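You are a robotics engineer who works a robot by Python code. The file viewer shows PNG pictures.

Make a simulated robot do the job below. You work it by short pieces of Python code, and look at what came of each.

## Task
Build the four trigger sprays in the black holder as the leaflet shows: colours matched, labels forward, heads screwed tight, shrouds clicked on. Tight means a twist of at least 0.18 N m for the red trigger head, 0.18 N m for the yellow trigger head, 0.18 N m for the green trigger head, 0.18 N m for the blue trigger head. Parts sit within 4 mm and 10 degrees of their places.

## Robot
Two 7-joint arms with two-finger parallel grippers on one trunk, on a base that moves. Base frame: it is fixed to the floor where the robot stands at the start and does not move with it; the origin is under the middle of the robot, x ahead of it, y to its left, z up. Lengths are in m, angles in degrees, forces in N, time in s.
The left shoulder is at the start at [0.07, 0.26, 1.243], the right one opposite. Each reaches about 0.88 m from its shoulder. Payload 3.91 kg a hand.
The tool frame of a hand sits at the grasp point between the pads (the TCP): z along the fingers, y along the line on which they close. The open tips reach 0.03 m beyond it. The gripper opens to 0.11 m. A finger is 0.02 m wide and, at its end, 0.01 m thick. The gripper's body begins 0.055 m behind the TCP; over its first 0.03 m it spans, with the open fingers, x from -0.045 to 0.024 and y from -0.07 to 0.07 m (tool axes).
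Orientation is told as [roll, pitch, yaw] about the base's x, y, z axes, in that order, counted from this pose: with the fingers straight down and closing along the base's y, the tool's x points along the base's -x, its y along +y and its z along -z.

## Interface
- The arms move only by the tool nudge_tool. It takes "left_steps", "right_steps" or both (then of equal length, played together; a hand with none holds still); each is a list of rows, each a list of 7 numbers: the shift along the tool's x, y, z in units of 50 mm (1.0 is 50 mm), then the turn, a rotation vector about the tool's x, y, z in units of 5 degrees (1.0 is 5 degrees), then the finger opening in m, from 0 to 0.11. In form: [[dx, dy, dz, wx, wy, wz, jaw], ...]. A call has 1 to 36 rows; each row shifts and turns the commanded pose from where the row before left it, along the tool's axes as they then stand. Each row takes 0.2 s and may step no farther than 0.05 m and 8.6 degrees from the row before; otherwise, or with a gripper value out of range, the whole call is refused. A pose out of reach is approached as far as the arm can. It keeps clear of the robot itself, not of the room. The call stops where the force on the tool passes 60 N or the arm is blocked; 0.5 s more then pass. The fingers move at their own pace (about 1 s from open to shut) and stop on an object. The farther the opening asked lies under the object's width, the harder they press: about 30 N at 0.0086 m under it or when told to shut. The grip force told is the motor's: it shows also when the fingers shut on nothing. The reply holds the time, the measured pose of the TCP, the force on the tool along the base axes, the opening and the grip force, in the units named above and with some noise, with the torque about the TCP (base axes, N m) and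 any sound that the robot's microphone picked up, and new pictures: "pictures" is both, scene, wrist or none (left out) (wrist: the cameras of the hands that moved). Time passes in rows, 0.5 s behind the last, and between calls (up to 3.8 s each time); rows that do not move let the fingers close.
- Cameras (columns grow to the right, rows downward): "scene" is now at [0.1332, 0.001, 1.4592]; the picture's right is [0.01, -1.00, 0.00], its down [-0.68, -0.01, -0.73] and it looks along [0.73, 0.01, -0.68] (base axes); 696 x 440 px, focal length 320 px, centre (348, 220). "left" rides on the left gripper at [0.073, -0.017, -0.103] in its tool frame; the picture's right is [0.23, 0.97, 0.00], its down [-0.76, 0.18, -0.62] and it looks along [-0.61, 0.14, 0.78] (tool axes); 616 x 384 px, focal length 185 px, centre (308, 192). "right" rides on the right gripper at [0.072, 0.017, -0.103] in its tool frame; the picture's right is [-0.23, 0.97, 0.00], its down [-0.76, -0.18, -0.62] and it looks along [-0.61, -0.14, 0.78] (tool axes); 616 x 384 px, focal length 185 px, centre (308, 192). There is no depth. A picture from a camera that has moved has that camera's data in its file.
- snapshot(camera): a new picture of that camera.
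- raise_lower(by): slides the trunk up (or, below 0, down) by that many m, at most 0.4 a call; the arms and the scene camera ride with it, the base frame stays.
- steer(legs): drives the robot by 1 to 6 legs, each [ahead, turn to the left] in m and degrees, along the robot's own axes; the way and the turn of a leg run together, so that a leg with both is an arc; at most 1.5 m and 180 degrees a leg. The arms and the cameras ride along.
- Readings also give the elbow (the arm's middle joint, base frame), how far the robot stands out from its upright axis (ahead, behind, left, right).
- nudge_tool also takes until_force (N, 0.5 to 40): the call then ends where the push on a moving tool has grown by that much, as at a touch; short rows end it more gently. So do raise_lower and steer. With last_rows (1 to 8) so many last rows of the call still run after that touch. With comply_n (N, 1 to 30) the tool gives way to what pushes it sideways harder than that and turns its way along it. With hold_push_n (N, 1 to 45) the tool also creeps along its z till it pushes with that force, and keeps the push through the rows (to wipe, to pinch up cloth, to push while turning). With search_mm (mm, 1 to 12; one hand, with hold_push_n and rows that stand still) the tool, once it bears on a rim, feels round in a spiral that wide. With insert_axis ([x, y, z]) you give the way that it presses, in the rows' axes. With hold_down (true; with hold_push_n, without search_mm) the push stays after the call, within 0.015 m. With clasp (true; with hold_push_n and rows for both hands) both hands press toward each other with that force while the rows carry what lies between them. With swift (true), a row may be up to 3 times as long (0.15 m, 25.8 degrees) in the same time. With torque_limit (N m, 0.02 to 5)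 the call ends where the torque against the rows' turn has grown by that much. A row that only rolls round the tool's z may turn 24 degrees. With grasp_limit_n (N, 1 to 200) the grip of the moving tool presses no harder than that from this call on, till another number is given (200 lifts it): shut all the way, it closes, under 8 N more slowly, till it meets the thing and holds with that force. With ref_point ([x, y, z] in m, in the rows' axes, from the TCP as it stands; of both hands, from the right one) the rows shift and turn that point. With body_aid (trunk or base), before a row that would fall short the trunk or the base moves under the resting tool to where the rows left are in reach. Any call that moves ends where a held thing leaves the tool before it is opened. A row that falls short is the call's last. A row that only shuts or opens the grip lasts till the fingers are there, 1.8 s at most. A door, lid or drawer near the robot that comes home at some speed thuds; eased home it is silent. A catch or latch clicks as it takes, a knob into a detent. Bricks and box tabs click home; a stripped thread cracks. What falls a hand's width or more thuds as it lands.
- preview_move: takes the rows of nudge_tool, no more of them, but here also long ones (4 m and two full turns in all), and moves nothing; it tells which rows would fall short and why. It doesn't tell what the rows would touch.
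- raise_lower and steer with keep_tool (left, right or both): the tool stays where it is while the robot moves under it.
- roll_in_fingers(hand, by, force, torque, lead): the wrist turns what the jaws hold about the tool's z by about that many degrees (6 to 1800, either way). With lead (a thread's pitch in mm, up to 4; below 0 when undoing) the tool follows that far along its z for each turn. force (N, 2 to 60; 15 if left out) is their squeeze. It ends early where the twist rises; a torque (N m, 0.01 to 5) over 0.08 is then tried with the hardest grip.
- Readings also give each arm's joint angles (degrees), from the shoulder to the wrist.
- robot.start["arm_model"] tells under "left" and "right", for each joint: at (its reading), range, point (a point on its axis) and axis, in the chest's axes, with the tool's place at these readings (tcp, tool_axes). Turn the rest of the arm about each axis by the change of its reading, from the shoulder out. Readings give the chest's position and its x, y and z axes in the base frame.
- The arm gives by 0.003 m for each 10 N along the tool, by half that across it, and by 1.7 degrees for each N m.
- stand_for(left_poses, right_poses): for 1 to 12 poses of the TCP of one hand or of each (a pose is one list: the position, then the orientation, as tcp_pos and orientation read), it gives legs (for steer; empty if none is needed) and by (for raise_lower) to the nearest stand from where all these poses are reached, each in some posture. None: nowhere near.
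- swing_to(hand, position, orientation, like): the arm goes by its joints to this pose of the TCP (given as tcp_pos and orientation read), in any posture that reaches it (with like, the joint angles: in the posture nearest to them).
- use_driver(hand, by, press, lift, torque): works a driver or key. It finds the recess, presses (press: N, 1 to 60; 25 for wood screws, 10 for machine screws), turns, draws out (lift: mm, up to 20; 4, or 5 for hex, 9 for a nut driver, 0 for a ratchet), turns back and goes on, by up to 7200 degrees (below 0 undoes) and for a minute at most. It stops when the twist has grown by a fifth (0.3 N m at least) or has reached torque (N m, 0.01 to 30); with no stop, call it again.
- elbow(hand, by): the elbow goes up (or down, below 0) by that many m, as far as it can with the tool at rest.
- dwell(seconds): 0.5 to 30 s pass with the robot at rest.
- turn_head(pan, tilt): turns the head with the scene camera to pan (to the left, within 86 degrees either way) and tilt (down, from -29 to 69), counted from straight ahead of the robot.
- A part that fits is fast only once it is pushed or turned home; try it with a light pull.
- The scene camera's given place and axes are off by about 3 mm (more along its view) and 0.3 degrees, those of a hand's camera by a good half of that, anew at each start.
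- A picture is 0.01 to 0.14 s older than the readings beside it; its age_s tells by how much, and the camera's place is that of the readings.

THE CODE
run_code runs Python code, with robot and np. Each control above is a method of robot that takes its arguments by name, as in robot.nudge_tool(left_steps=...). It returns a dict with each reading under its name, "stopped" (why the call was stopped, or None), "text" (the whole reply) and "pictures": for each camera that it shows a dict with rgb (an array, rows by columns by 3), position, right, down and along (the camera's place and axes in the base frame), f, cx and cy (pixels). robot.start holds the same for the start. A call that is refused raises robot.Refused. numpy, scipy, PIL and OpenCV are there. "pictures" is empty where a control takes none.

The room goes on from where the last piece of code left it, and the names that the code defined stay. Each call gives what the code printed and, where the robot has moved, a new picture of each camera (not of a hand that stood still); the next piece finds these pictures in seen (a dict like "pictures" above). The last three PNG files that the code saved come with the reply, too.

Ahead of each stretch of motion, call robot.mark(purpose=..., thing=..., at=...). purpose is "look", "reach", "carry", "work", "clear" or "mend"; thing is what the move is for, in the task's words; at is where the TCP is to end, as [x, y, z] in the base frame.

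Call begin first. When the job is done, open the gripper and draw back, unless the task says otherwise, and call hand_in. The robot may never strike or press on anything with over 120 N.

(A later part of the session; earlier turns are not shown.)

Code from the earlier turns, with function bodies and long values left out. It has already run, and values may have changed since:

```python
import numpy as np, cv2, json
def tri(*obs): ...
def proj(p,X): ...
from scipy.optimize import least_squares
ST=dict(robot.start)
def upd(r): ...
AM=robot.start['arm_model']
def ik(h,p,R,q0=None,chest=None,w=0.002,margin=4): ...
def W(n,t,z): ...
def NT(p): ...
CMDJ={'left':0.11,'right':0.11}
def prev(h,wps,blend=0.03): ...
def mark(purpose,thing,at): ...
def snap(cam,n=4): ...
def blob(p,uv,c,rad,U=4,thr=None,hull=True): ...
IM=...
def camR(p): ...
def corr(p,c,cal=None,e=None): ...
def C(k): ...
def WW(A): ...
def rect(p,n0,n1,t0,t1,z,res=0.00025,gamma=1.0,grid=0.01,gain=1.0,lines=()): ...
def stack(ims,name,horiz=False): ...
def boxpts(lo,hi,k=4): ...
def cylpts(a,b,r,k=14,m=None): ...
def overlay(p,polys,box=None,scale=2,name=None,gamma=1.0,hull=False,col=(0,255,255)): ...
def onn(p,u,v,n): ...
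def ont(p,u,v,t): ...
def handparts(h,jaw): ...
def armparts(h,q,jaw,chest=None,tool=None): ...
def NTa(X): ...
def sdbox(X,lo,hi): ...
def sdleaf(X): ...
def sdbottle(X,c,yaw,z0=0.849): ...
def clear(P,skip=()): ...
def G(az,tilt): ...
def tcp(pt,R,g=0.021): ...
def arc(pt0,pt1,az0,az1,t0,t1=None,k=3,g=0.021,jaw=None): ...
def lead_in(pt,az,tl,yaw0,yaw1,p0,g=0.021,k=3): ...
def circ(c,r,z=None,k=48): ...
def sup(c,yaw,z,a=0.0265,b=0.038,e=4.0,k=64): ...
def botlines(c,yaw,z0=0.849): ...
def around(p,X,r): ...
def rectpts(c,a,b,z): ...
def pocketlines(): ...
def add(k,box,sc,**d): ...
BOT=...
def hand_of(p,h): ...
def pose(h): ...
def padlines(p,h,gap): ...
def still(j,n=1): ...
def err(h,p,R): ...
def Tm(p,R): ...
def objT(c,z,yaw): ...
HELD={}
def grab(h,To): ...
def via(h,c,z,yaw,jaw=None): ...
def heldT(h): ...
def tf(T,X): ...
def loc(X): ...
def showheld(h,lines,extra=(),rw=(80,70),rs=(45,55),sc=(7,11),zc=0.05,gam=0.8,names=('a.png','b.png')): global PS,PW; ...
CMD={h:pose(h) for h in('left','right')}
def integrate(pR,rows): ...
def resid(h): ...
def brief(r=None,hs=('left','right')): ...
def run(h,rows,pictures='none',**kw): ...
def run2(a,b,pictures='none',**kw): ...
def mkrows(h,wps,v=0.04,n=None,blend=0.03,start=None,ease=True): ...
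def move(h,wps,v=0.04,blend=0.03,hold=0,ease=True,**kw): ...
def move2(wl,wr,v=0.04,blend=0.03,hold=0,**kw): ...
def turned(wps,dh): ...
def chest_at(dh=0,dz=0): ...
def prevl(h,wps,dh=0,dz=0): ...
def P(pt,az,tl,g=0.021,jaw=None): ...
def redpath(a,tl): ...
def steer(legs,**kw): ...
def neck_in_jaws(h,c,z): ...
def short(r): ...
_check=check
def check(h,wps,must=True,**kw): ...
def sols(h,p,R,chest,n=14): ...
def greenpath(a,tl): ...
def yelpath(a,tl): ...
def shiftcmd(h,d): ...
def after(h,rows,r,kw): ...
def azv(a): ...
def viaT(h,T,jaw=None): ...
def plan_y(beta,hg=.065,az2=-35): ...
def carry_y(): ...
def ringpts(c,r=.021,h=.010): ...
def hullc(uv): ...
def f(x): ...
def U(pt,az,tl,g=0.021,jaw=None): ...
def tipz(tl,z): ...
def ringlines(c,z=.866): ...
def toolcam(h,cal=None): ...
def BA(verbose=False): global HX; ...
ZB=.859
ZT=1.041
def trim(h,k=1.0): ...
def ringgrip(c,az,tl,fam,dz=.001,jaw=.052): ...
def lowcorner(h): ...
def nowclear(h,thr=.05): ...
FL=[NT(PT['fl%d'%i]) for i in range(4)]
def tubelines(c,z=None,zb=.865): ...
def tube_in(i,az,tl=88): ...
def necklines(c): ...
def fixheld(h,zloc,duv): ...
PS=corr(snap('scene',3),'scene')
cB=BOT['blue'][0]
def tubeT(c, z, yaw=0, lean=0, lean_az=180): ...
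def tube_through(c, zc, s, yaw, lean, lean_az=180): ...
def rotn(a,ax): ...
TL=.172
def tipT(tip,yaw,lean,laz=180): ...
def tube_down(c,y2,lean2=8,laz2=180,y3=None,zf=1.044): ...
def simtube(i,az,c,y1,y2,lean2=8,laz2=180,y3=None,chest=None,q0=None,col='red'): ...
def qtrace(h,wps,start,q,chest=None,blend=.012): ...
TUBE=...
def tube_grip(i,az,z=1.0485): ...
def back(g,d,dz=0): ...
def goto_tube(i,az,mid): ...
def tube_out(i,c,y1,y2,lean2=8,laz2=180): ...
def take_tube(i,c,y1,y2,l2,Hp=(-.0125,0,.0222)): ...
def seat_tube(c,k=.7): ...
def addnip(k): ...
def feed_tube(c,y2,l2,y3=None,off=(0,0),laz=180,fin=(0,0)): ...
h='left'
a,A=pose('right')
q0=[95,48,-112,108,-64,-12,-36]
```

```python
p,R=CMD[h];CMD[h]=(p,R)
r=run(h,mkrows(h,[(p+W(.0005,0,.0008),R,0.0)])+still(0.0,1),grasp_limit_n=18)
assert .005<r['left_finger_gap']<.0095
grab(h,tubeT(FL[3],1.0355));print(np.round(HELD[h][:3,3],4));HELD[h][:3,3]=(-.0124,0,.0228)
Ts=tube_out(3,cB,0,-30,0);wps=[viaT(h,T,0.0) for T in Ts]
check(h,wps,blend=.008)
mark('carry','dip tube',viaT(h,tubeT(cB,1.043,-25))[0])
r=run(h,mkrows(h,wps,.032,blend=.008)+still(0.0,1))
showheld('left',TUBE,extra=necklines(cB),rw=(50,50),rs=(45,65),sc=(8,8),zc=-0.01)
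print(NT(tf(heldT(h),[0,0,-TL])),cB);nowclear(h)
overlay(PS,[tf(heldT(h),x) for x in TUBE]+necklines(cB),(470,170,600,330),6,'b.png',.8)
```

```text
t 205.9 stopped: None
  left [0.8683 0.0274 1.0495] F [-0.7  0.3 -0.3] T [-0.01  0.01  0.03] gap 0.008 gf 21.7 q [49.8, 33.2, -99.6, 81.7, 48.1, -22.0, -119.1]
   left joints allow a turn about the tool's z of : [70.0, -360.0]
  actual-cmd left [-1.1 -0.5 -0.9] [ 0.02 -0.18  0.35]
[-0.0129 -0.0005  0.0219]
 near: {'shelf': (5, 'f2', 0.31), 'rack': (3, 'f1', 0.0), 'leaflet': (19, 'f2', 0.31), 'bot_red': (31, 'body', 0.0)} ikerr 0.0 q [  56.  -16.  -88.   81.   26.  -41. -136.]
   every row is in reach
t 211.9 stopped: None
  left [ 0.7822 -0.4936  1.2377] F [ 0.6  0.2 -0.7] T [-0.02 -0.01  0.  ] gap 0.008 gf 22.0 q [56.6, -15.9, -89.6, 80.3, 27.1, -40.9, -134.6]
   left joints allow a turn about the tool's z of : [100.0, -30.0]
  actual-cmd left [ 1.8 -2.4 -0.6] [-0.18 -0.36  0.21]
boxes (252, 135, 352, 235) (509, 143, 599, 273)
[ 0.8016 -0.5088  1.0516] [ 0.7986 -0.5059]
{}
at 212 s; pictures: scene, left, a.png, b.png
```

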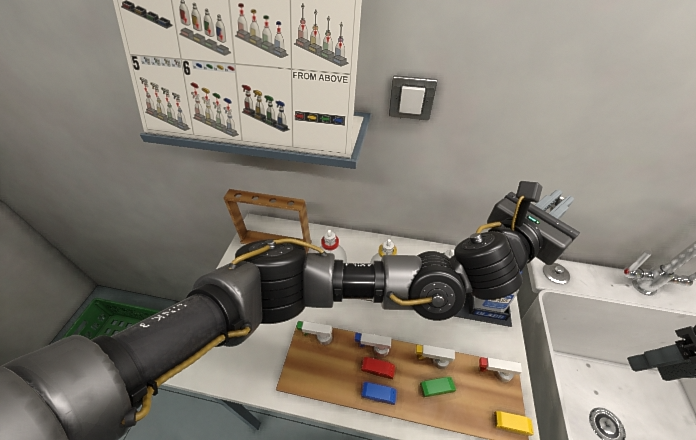

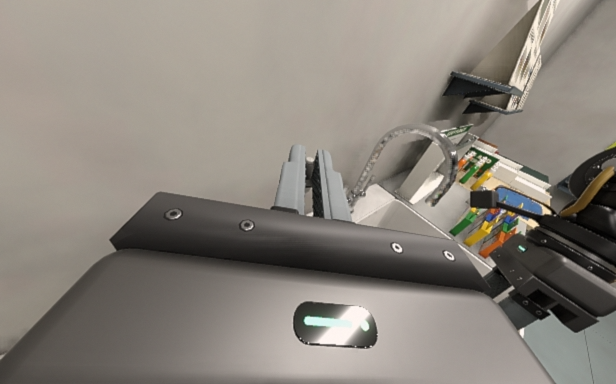

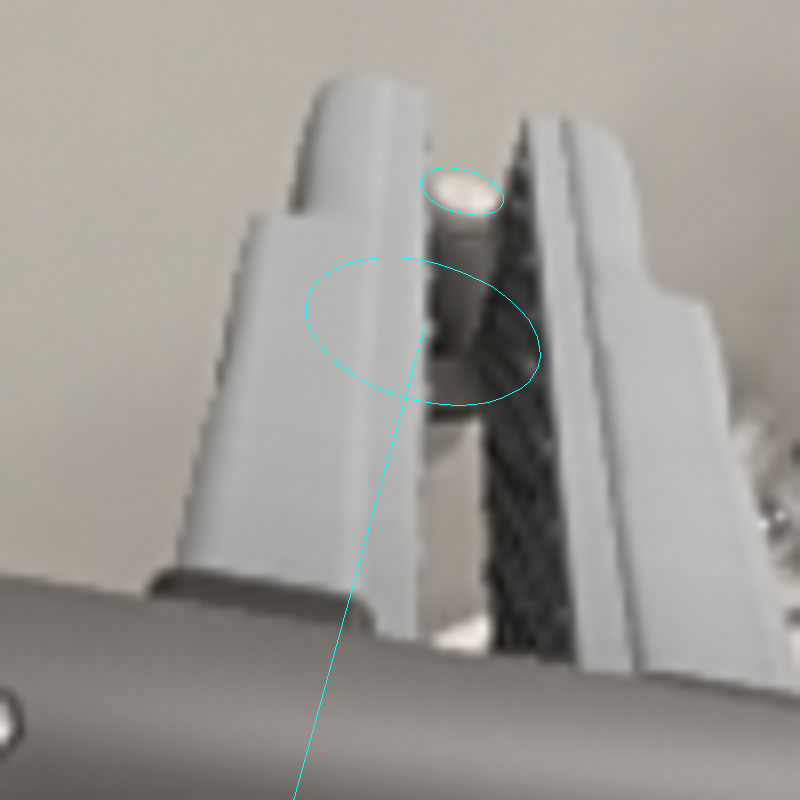

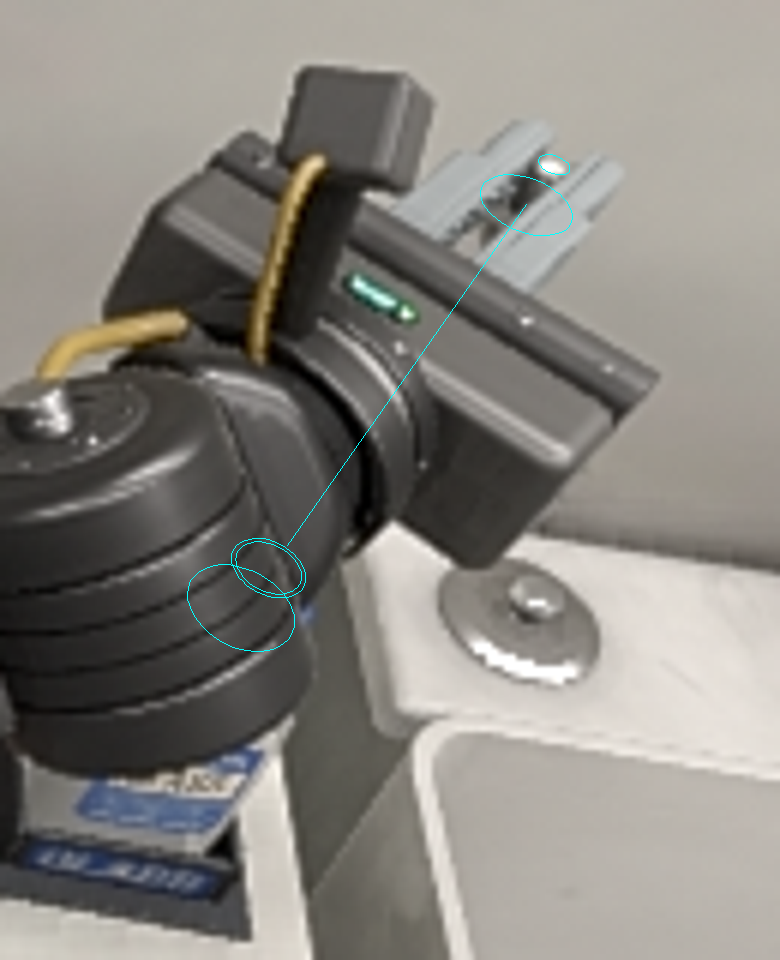

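```python
ims=[]
for k in ('L34','L33','R32'):
    p=C(k);ims.append(overlay(p,necklines(cB)[:2]+[circ(cB,.021,1.023)],around(p,W(*cB,1.035),25),9,None,.8))
stack(ims,'a.png',True)
```

```text
at 212 s; pictures: a.png
```

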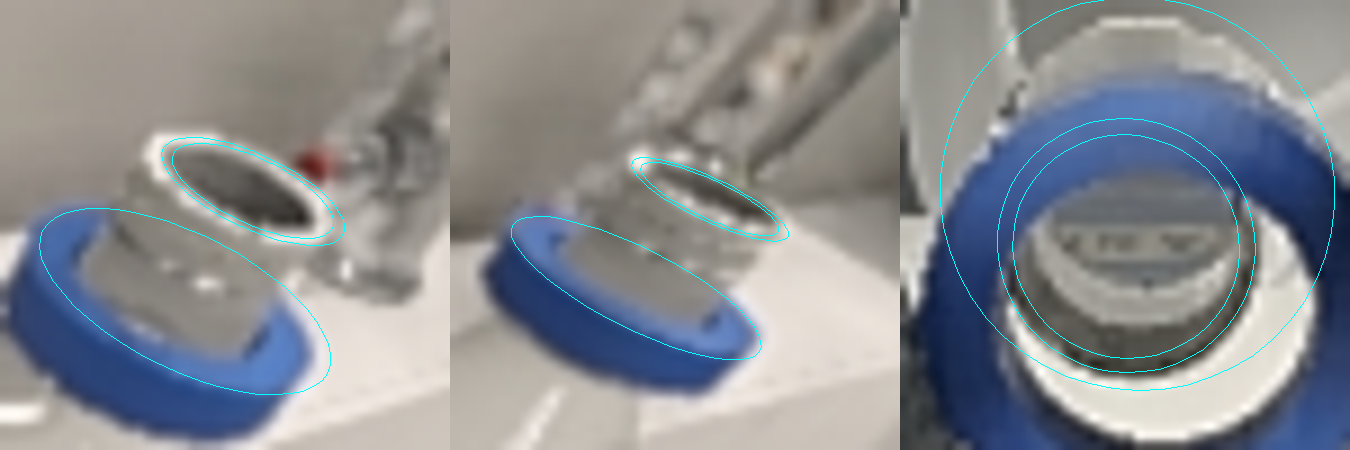

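```python
off=np.array([-.0018,.002])
r=move(h,[viaT(h,tube_through(cB+off,ZT,.177,-30,0),0.0),viaT(h,tube_through(cB+off,ZT,.148,-30,0),0.0)],v=.008,blend=0,ease=False,until_force=2)
print(NT(tf(heldT(h),[0,0,-TL])),NT(heldT(h)[:3,3]))
def lift(by,**kw):
    b={k:pose(k) for k in CMD};z0=ST['chest position'][2]
    r=upd(robot.raise_lower(by=by,**kw));brief(r);dz=r['chest position'][2]-z0;print('chest moved',dz)
    for k in CMD:
        if kw.get('keep_tool') not in (k,'both'): CMD[k]=(CMD[k][0]+[0,0,by],CMD[k][1])
        print(k,resid(k))
    return r
if not r['stopped']:
    r=lift(-.12)
    print(NT(tf(heldT(h),[0,0,-TL])),NT(heldT(h)[:3,3]));nowclear(h)
    showheld('left',TUBE,extra=necklines(cB)+[circ(cB,.021,1.023)],rw=(50,50),rs=(45,65),sc=(8,7),zc=-0.01)
```

```text
t 214.0 stopped: None
  left [ 0.7801 -0.4905  1.2015] F [ 0.1 -0.9 -0.1] T [0.01 0.01 0.  ] gap 0.008 gf 22.1 q [54.1, -15.5, -92.8, 77.5, 30.2, -37.3, -134.9]
   left joints allow a turn about the tool's z of : [90.0, -30.0]
  actual-cmd left [-1.3 -1.   0.3] [ 0.03 -0.31  0.18]
[ 0.7966 -0.5047  1.0174] [ 0.7956 -0.5048  1.1894]
t 216.1 stopped: None
  left [ 0.78   -0.4914  1.0838] F [-0.7  0.3 -0.6] T [-0.02 -0.   -0.03] gap 0.008 gf 22.2 q [54.2, -15.6, -92.5, 77.6, 29.9, -37.4, -134.9]
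  right [ 0.607  -0.6776  0.9798] F [0.6 0.2 0. ] T [ 0.01 -0.   -0.01] gap 0.0561 gf 0.1 q [92.7, 93.4, -105.0, 120.5, -67.1, 11.8, -59.4]
chest moved -0.12060000000000004
left (array([ 0.8, -2.2,  1.8]), array([-0.08, -0.38,  0.2 ]))
right (array([-2.3, -1.3,  1.3]), array([-0.11,  0.11, -0.43]))
[ 0.7989 -0.5063  0.8989] [ 0.7977 -0.506   1.0709]
{'nip_green': (28, 'body'), 'rng_green': (19, 'body'), 'bot_green': (19, 'body'), 'bot_blue': (33, 'f1')}
boxes (252, 135, 352, 235) (500, 156, 590, 286)
at 216 s; pictures: scene, right, left, a.png, b.png
```

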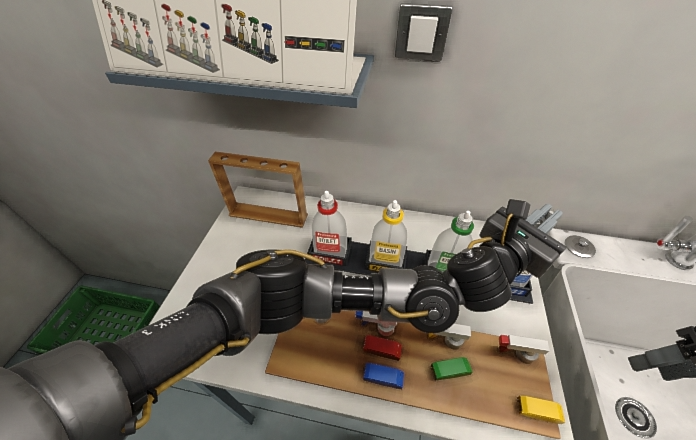

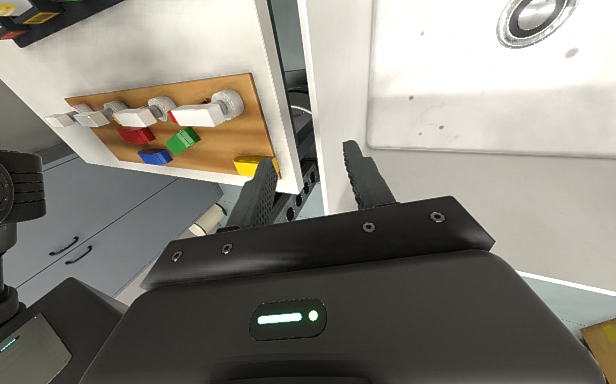

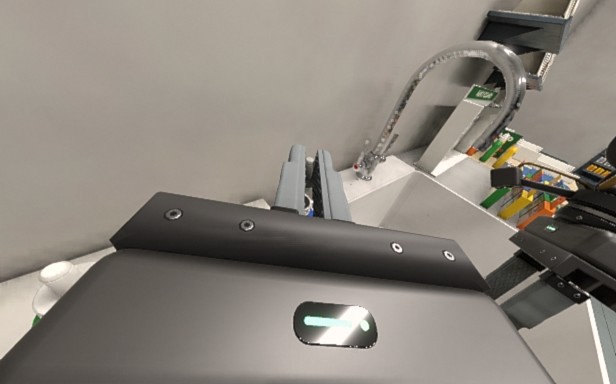

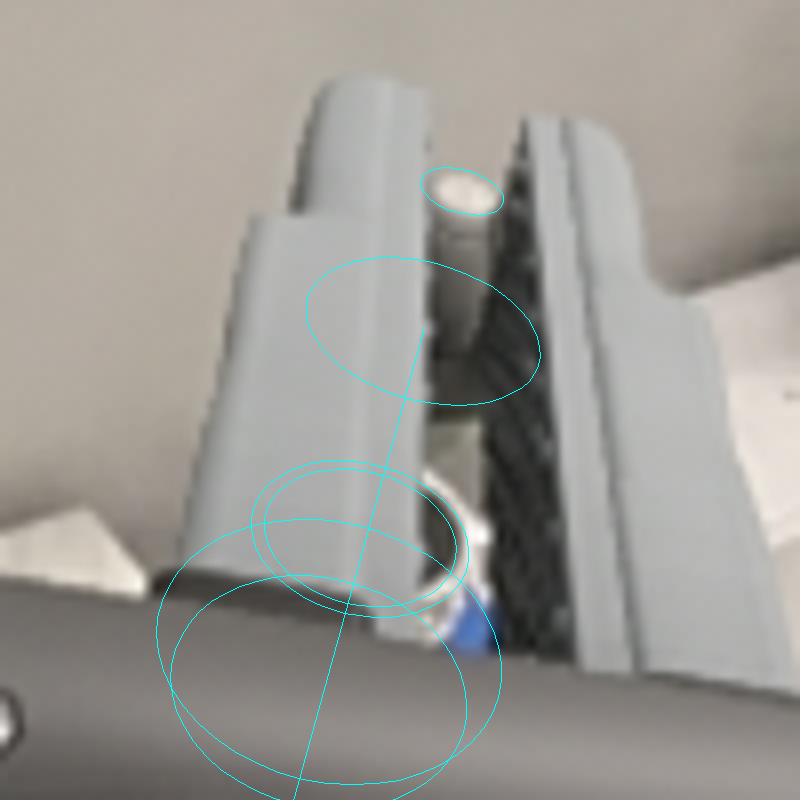

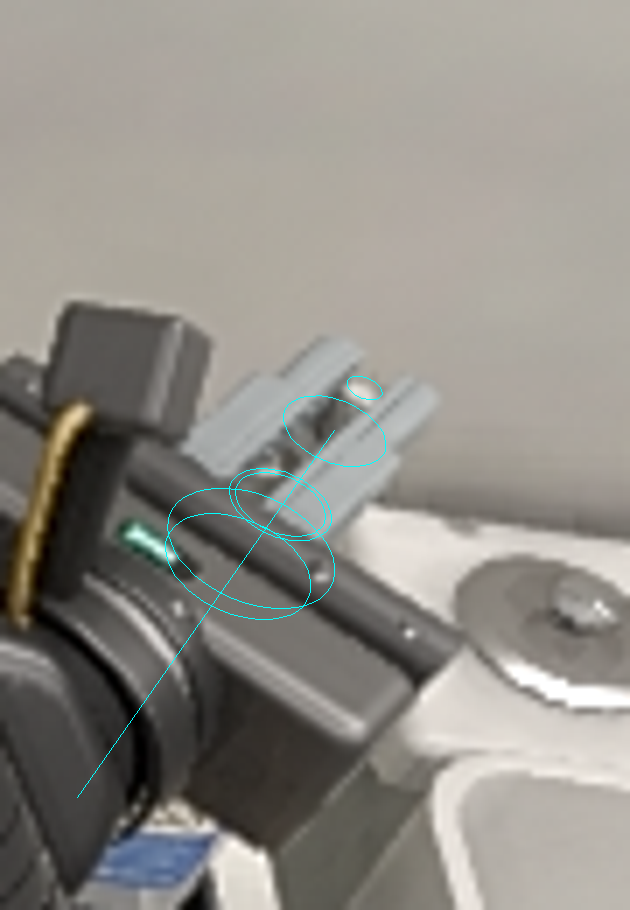

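```python
IM['R33']=(snap('right',4),'right');IM['S33']=(snap('scene',4),'scene')
w=[viaT(h,tubeT(cB+[-.0003,.0012],1.0485,-25),0.0)]
check(h,w+[viaT(h,tubeT(cB,1.040,-25),0.0)])
r=move(h,w,v=.012,hold=1)
print(NT(heldT(h)[:3,3]));nowclear(h)
seat_tube(cB+[.0003,-.0002])
```

```text
near: {'nip_green': (26, 'body', 0.0), 'rng_green': (11, 'body', 0.62), 'bot_green': (9, 'body', 0.97), 'bot_blue': (2, 'f1', 0.97)} ikerr 0.0 q [  51.  -19.  -96.   72.   37.  -37. -137.]
   every row is in reach
t 217.1 stopped: None
  left [ 0.7809 -0.4944  1.0629] F [0.5 0.3 0.6] T [-0.02 -0.03 -0.01] gap 0.008 gf 22.4 q [51.5, -18.8, -95.7, 72.5, 37.9, -38.8, -138.3]
   left joints allow a turn about the tool's z of : [80.0, 0.0]
  actual-cmd left [ 0.3 -2.7  1.3] [ 0.1  -0.26  0.39]
[ 0.7987 -0.5072  1.0499]
{'nip_green': (35, 'body'), 'rng_green': (15, 'body'), 'bot_green': (19, 'body'), 'bot_blue': (12, 'f1')}
t 219.0 stopped: stopped in row 7 (left hand): the force on the tool changed by as much as was asked; the commanded pose now lies on the row's line, as far along as the tool got
  left [ 0.781  -0.4922  1.0565] F [0.1 0.9 0.9] T [0.03 0.01 0.05] gap 0.008 gf 21.8 q [51.1, -18.7, -96.1, 72.0, 38.2, -38.2, -138.1]
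   left joints allow a turn about the tool's z of : [80.0, 0.0]
   stopped in row 7 (left hand) : the force on the tool changed by as much as was asked; the commanded pose now lies on the row's line, as far along as the tool got
  (on the line) actual-cmd left [ 0.1 -2.8 -0. ] [-0.01 -0.35  0.53]
[ 0.7987 -0.5065  1.0443] [ 0.7989 -0.5061]
t 219.8 stopped: None
  left [ 0.7815 -0.4929  1.0559] F [-0.1  0.4 -0.6] T [-0.01  0.    0.01] gap 0.0281 gf 0.1 q [51.1, -18.7, -96.0, 71.8, 38.0, -38.0, -138.0]
   left_mean force : [-0.31, -0.02, 0.38]
   left joints allow a turn about the tool's z of : [80.0, 0.0]
  actual-cmd left [ 2.2 -1.7 -0.6] [ 0.06 -0.26  0.49]
at 220 s; pictures: scene, left, a.png, b.png
```

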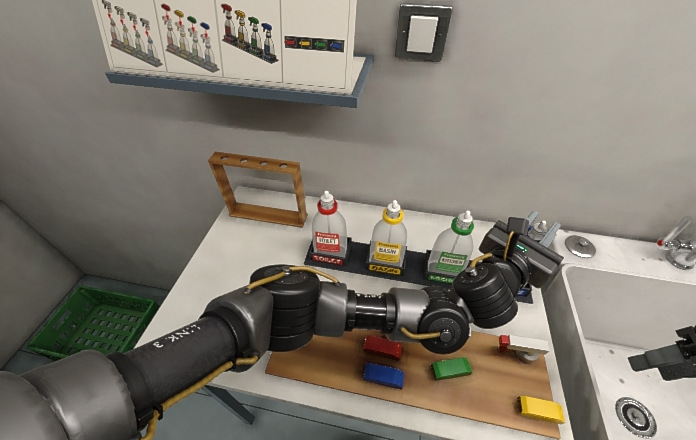

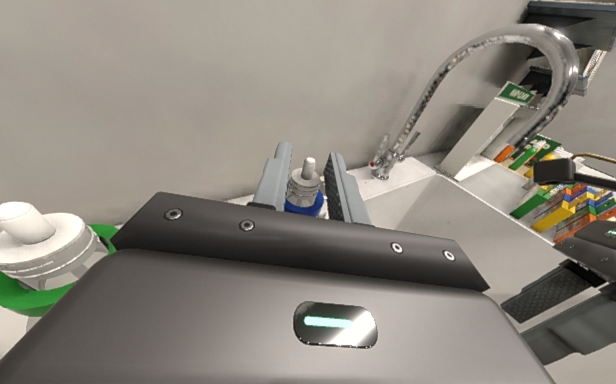

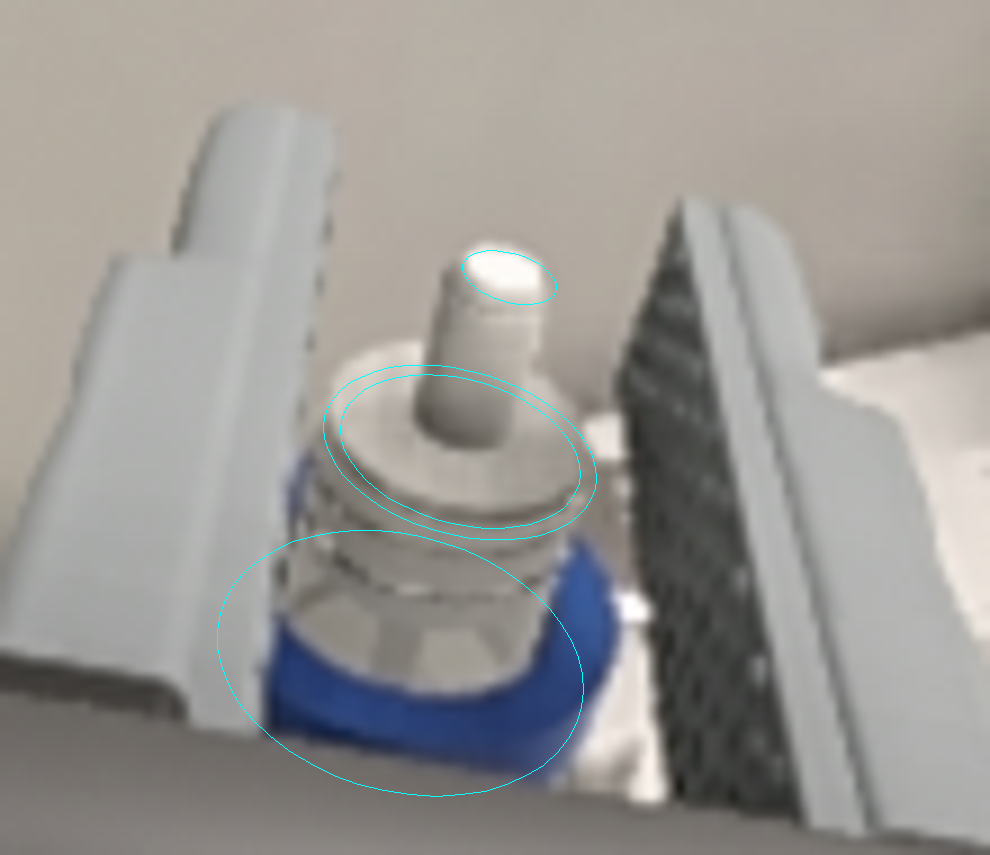

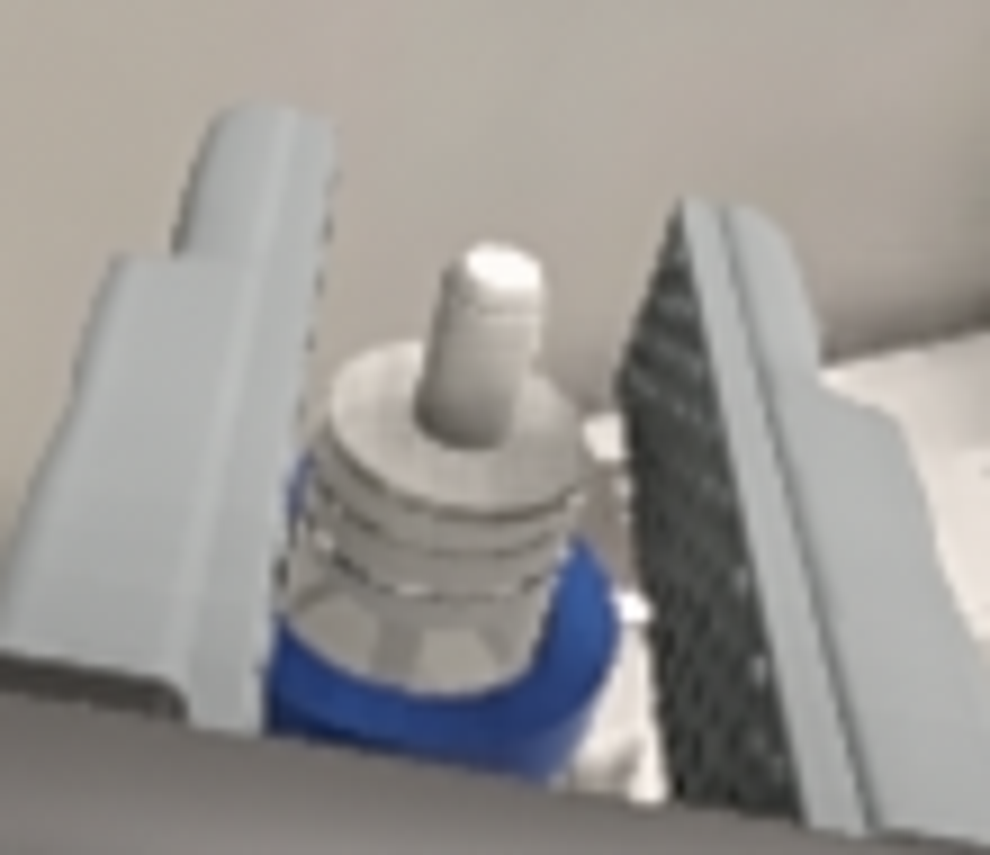

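```python
addnip('blue')
print(list(IM.keys()))
HD={'green':np.array([.637,-.102]),'blue':np.array([.637,-.237]),'yellow':np.array([.637,-.372]),'red':np.array([.637,-.507])}
for col,c in HD.items():
    L=[]
    for k in IM:
        try: p=C(k)
        except Exception as e: continue
        X=W(c[0],c[1]+.015,.895);z=(X-p['position'])@p['along']
        if z<.03: continue
        u,v=proj(p,X);H_,W_=p['rgb'].shape[:2]
        if 10<u<W_-10 and 10<v<(H_-10 if IM[k][1]=='scene' else 215): 
            d=NT(p['position']-X);L.append((round(p['f']/z*.001,2),k,round(np.degrees(np.arctan2(d[1],d[0]))),round(np.degrees(np.arcsin(d[2]/np.linalg.norm(d))))))
    print(col,sorted(L,reverse=True)[:10])
```

```text
['S', 'P1', 'P2', 'R0', 'L0', 'P3', 'P4', 'P5', 'R5', 'L3', 'L4', 'R6', 'R8', 'P8', 'R9', 'L9', 'R10', 'P9', 'L11', 'R11', 'P11', 'L12', 'L13', 'P13', 'L14', 'P14', 'L15', 'L16', 'R16', 'P16', 'R17', 'R18', 'P18', 'L19', 'R19', 'R30', 'R31', 'R32', 'L30', 'L31', 'L32', 'L33', 'L34', 'R33', 'S33']
green [(np.float64(1.63), 'R31', 132, 49), (np.float64(1.32), 'R30', 134, 55), (np.float64(0.9), 'L16', -130, 37), (np.float64(0.68), 'L13', 96, 73), (np.float64(0.59), 'L11', 96, 52), (np.float64(0.58), 'L14', 54, 75), (np.float64(0.57), 'R10', -81, 54), (np.float64(0.54), 'R17', -54, 40), (np.float64(0.53), 'P5', -149, 60), (np.float64(0.53), 'P3', -151, 57)]
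blue [(np.float64(1.79), 'L16', 178, 50), (np.float64(1.4), 'R19', 125, 53), (np.float64(0.59), 'R10', -67, 74), (np.float64(0.58), 'L11', 94, 40), (np.float64(0.54), 'R33', -85, 19), (np.float64(0.53), 'R17', -35, 49), (np.float64(0.53), 'P9', -178, 63), (np.float64(0.53), 'P8', -178, 63), (np.float64(0.53), 'P5', -174, 63), (np.float64(0.53), 'P3', -174, 60)]
yellow [(np.float64(0.64), 'R33', -83, 25), (np.float64(0.62), 'R10', 59, 78), (np.float64(0.58), 'L11', 93, 32), (np.float64(0.55), 'P9', 156, 61), (np.float64(0.55), 'P8', 156, 61), (np.float64(0.54), 'L12', -3, 61), (np.float64(0.53), 'P5', 159, 62), (np.float64(0.53), 'P3', 161, 59), (np.float64(0.52), 'S33', 156, 63), (np.float64(0.5), 'R32', -38, 49)]
red [(np.float64(1.38), 'R16', 141, 49), (np.float64(1.29), 'R11', 144, 60), (np.float64(0.78), 'R33', -80, 36), (np.float64(0.58), 'R6', 20, 49), (np.float64(0.57), 'P9', 137, 56), (np.float64(0.57), 'P8', 137, 55), (np.float64(0.56), 'L12', 35, 56), (np.float64(0.54), 'S33', 137, 57), (np.float64(0.54), 'P5', 139, 57), (np.float64(0.53), 'P3', 142, 54)]
at 220 s; pictures: none, as the robot has not moved
```

```python
def hv(k,col,r=55,sc=5,lines=()):
    p=C(k);c=HD[col];b=around(p,W(c[0],c[1]+.02,.895),r)
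    return overlay(p,list(lines),b,sc,None,.85),b
ims=[hv('R31','green',65,5),hv('R30','green',65,5),hv('L16','blue',80,4),hv('R19','blue',65,5),hv('R16','red',65,5),hv('R11','red',65,5)]
print([b for _,b in ims])
stack([ims[0][0],ims[1][0]],'a.png',True);stack([ims[2][0],ims[3][0]],'b.png',True);stack([ims[4][0],ims[5][0]],'c.png',True)
```

```text
[(402, 95, 532, 225), (377, 81, 507, 211), (62, 0, 222, 117), (371, 95, 501, 225), (404, 92, 534, 222), (376, 20, 506, 150)]
at 220 s; pictures: a.png, b.png, c.png
```

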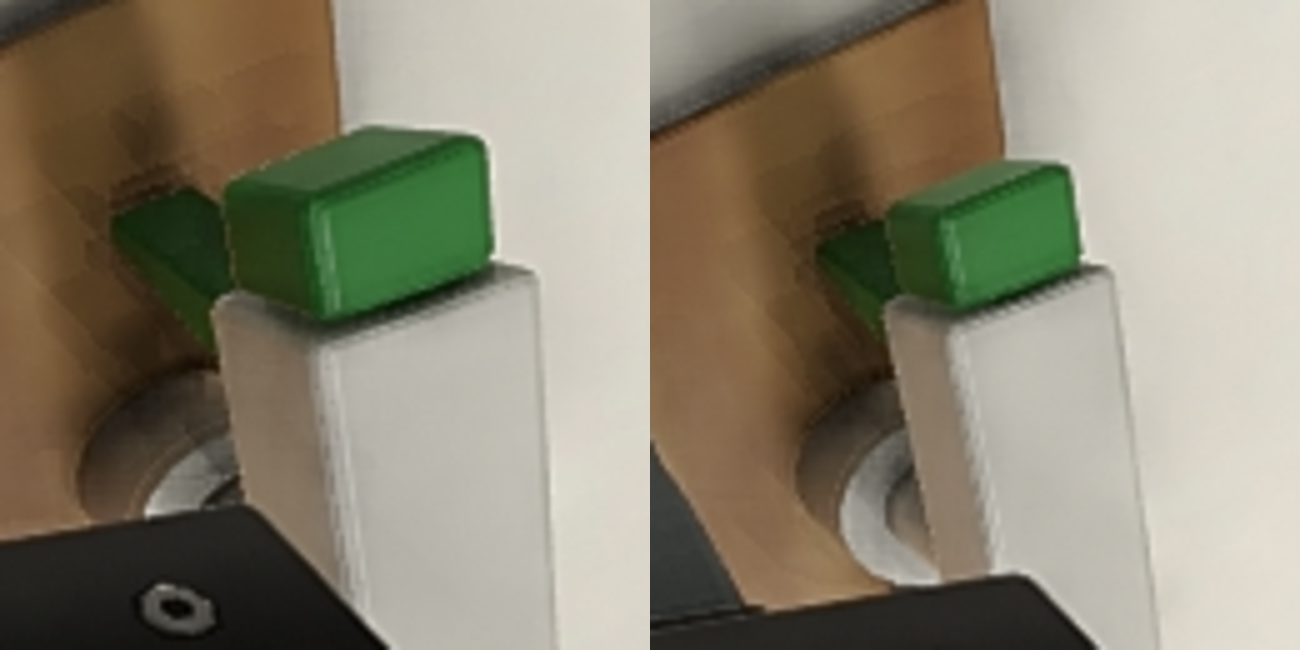

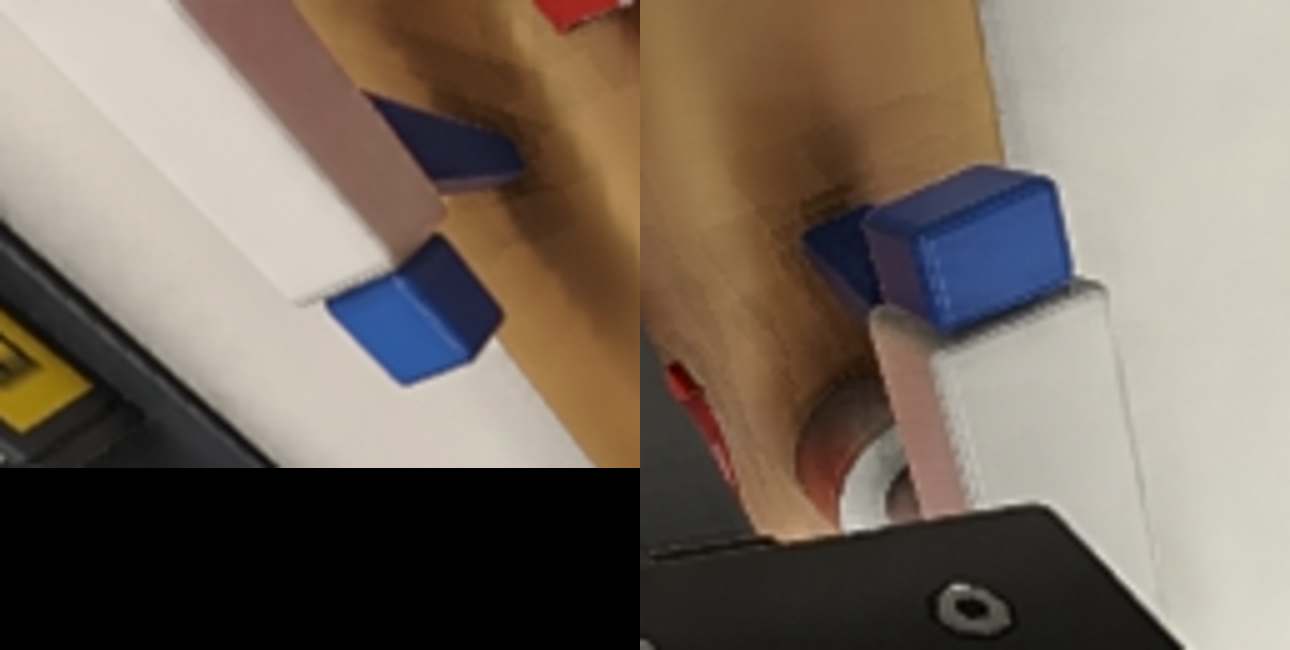

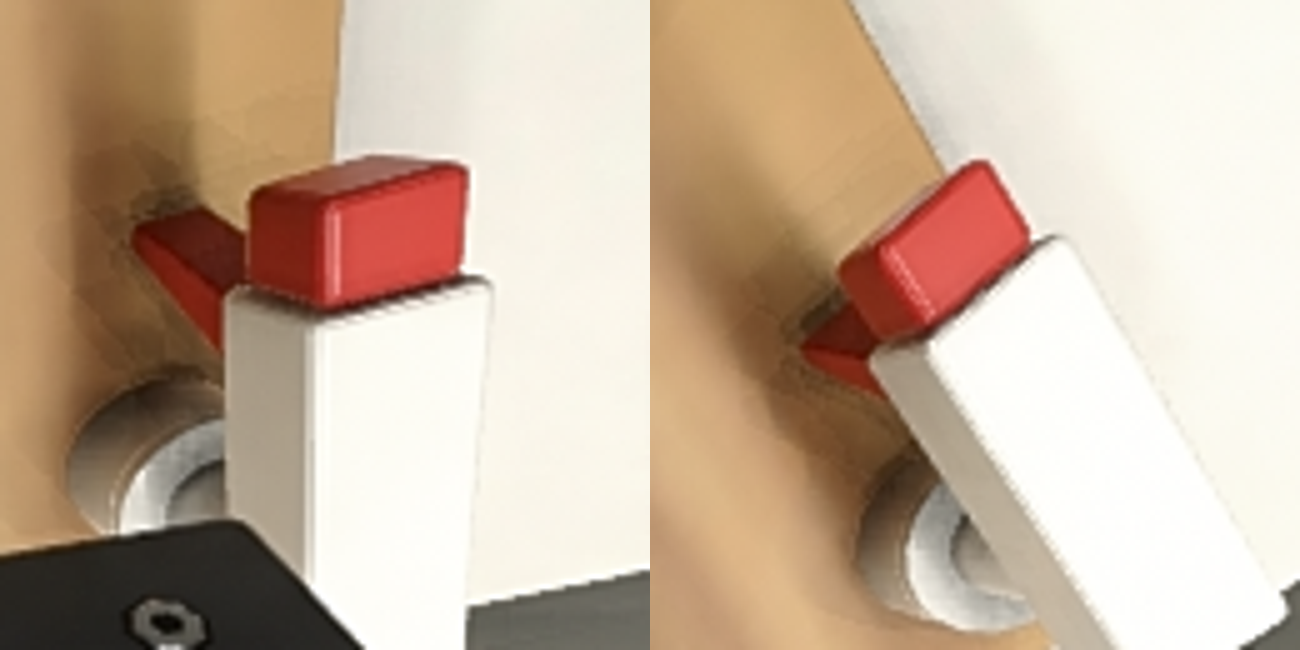

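```python
for a,b in (((467,156.4),(432,89)),((502.4,148.4),(458.4,67.2)),((449.5,149.6),(420.4,92.4))):
    X,e=tri((C('R16'),*a),(C('R11'),*b));print(NT(X),e)
HP=dict(rc=.0165,hc=.018,rs=.010,x0=-.024,x1=.045,w=.011,z0=.038,z1=.058,xn=.058,wn=.0085,zn0=.040,zn1=.056)
def boxlines(lo,hi):
    (a,b,c),(d,e,f)=lo,hi
    return [np.array([[a,b,z],[d,b,z],[d,e,z],[a,e,z],[a,b,z]]) for z in(c,f)]+[np.array([[x,y,c],[x,y,f]]) for x in(a,d) for y in(b,e)]
def lc(r,z):
    a=np.linspace(0,2*np.pi,49);return np.c_[r*np.cos(a),r*np.sin(a),np.full(49,z)]
def headlines(H=None):
    H=H or HP
    return [lc(H['rc'],0),lc(H['rc'],H['hc']),lc(H['rs'],H['hc'])]+boxlines((H['x0'],-H['w'],H['z0']),(H['x1'],H['w'],H['z1']))+boxlines((H['x1'],-H['wn'],H['zn0']),(H['xn'],H['wn'],H['zn1']))[1:2]
HY={k:90. for k in HD}
def hov(k,col,r,sc):
    T=objT(HD[col],ZB,HY[col]);return hv(k,col,r,sc,[tf(T,x) for x in headlines()])[0]
stack([hov('R16','red',65,5),hov('R11','red',65,5)],'a.png',True)
stack([hov('R33','red',45,8),hov('S33','red',36,10)],'b.png',True)
stack([hov('R6','red',36,10),hov('L12','red',36,10)],'c.png',True)
```

```text
[ 0.6258 -0.4798  0.9085] [array([-1. ,  1.1]), array([ 0.3, -1.3])]
[ 0.6428 -0.4787  0.9122] [array([-1.2,  1.2]), array([ 0.4, -1.5])]
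[ 0.6268 -0.4811  0.8885] [array([-1.3,  1.5]), array([ 0.4, -1.7])]
at 220 s; pictures: a.png, b.png, c.png
```

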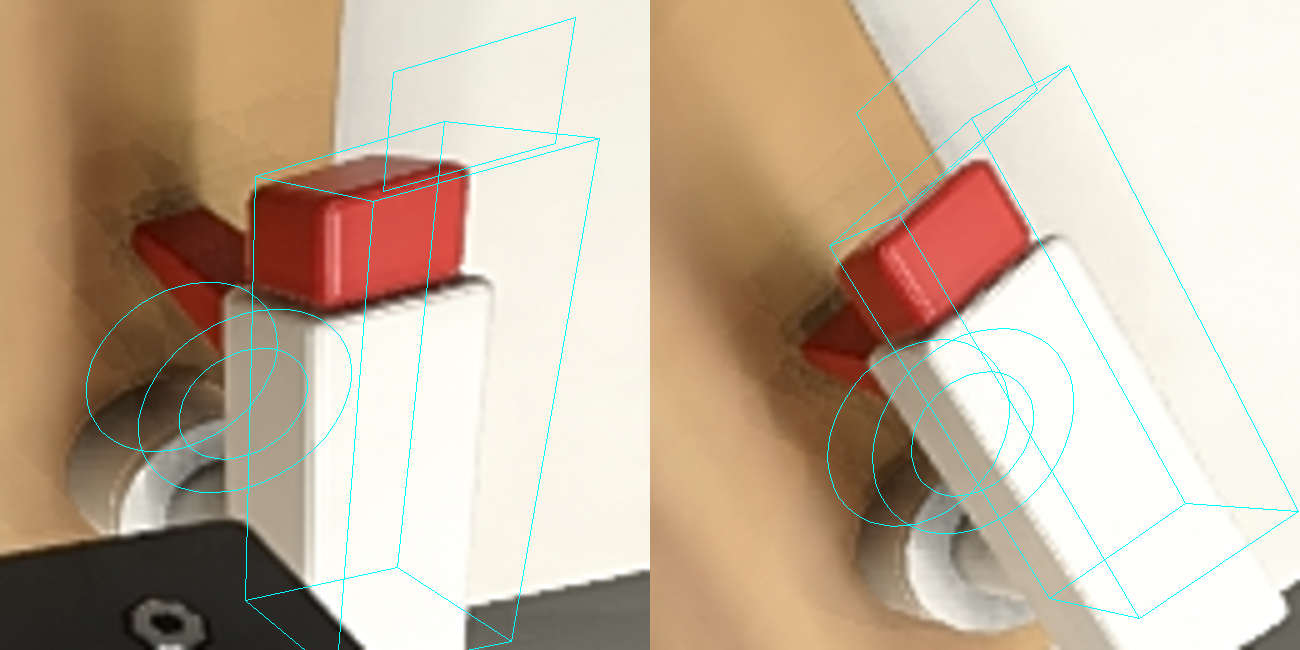

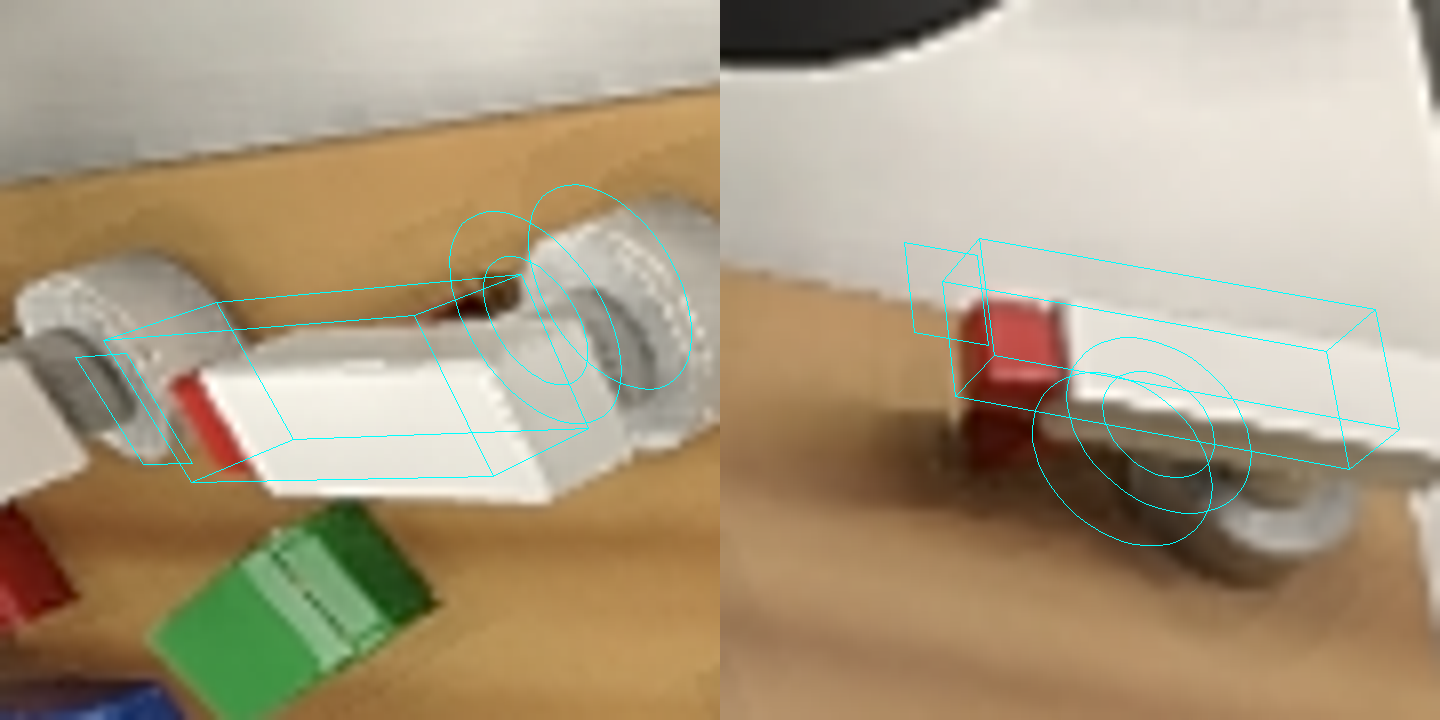

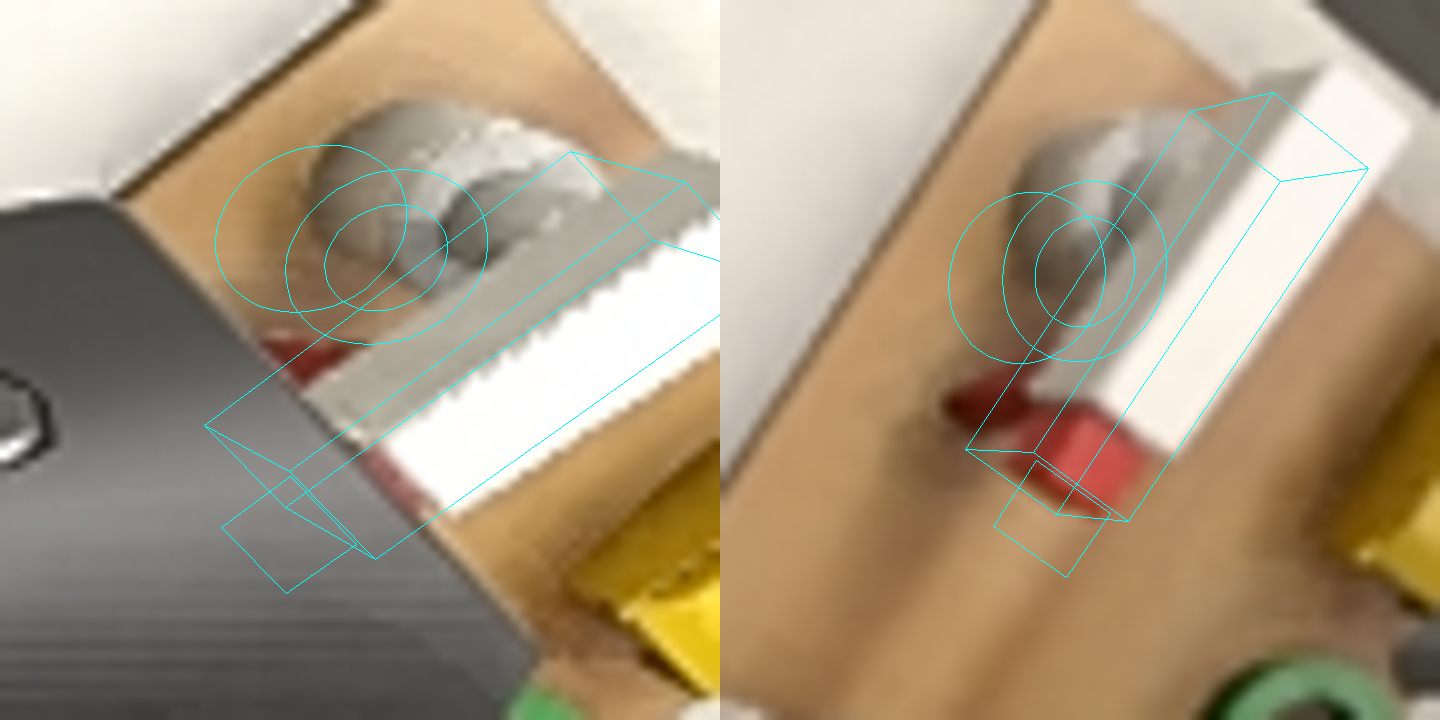

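```python
def org(k,col,r): return np.array(around(C(k),W(HD[col][0],HD[col][1]+.02,.895),r)[:2])
O={'R16':(org('R16','red',65),5),'R11':(org('R11','red',65),5),'R33':(org('R33','red',45),8),'L12':(org('L12','red',36),10),'R6':(org('R6','red',36),10),'S33':(org('S33','red',36),10)}
# corner code: front/tail, near/far, top/bottom
cor=[('R16','fnt',315,322),('R16','fft',495,282),('R16','fnb',225,290),('R11','fnt',280,345),('R11','fft',414,235),('R11','tft',643,611),('R11','fnb',219,358),
('R33','fft',195,372),('R33','fnt',272,492),('R33','tnt',550,502),('R33','tft',478,358),('R33','tnb',635,450),('R33','tfb',575,315),
('L12','tft',615,62),('L12','tnt',694,125),('L12','fnt',455,455),('L12','fft',378,395),('L12','ffb',305,390),('L12','tfb',540,82),('R6','fft',380,440),('R6','fnt',450,515),('S33','fnt',350,395)]
cir=[('R16','b',66,465),('R16','b',110,395),('R16','b',170,368),('R16','t',120,515),('R16','t',150,455),('R16','t',215,420),('R16','s',165,510),('R16','s',190,472),
('R11','b',210,550),('R11','b',230,480),('R11','t',255,555),('R11','t',275,500),('R11','t',290,615),('R11','t',330,632),('R11','s',300,555),('R11','s',315,520),
('R6','b',310,200),('R6','b',345,125),('R6','b',410,98),('R6','s',442,235),('R6','s',480,180),('R33','t',520,275),('R33','t',560,240),('R33','b',660,197),('L12','b',290,200),('L12','b',330,135)]
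CC={k:C(k) for k in O}
keys=['rc','hc','rs','x0','x1','w','z0','z1']
def res(x):
    H=dict(zip(keys,x[3:]));T=objT(x[:2],ZB,x[2]*1000);out=[]
    for k,c,u,v in cor:
        X=[H['x1'] if c[0]=='f' else H['x0'],H['w'] if c[1]=='n' else -H['w'],H['z1'] if c[2]=='t' else H['z0']]
        out+=list(proj(CC[k],tf(T,X))-(O[k][0]+np.array([u,v])/O[k][1]))
    a=np.linspace(0,2*np.pi,721)
    for k,c,u,v in cir:
        r_,z_={'b':(H['rc'],0),'t':(H['rc'],H['hc']),'s':(H['rs'],H['hc'])}[c]
        d=proj(CC[k],tf(T,np.c_[r_*np.cos(a),r_*np.sin(a),np.full(721,z_)]))-(O[k][0]+np.array([u,v])/O[k][1]);out.append(np.linalg.norm(d,axis=1).min())
    return np.array(out)
s=least_squares(res,[.637,-.527,.090]+[HP[k] for k in keys],x_scale=.001,loss='soft_l1')
print(np.round(s.x,4),dict(zip(keys,np.round(s.x[3:],4))),np.round(s.fun,1))
HP.update(dict(zip(keys,s.x[3:])));HP['xn']=HP['x1']+.013;HP['zn1']=HP['z1']-.002
HD['red']=s.x[:2];HY['red']=s.x[2]*1000
for i,k in enumerate(('yellow','blue','green')): HD[k]=s.x[:2]+[0,.135*(i+1)]
stack([hov('R16','red',65,5),hov('R11','red',65,5)],'a.png',True)
stack([hov('R31','green',65,5),hov('R19','blue',65,5)],'b.png',True)
stack([hov('R10','yellow',36,9),hov('R10','blue',36,9)],'c.png',True)
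```

```text
[ 0.6325 -0.5243  0.0909  0.0171  0.0208  0.0094 -0.0168  0.0474  0.0096  0.0395  0.0565] {'rc': np.float64(0.0171), 'hc': np.float64(0.0208), 'rs': np.float64(0.0094), 'x0': np.float64(-0.0168), 'x1': np.float64(0.0474), 'w': np.float64(0.0096), 'z0': np.float64(0.0395), 'z1': np.float64(0.0565)} [ 0.8  1.9  0.9  0.1  1.   1.1 -1.1 -1.5 -0.1 -3.3 -3.4 -3.9 -1.  -1.8  0.6  0.8  0.1  1.2  1.3 -1.4  2.1 -0.8  0.6 -0.2  0.8 -0.  -0.8 -0.1 -0.4 -0.   1.6
  0.3  0.9  0.4  2.   0.9 -0.7 -0.4  0.9 -0.4  1.5 -0.3  1.1  0.   0.3  0.6  1.4  0.1  1.   0.4  0.4  0.8  1.9  1.3  0.3  1.1  0.6  1.   0.   1.9  0.2  0.
  0.3  0.4  0.8  0.5  0.5  0.6  0.5  0.7]
at 220 s; pictures: a.png, b.png, c.png
```

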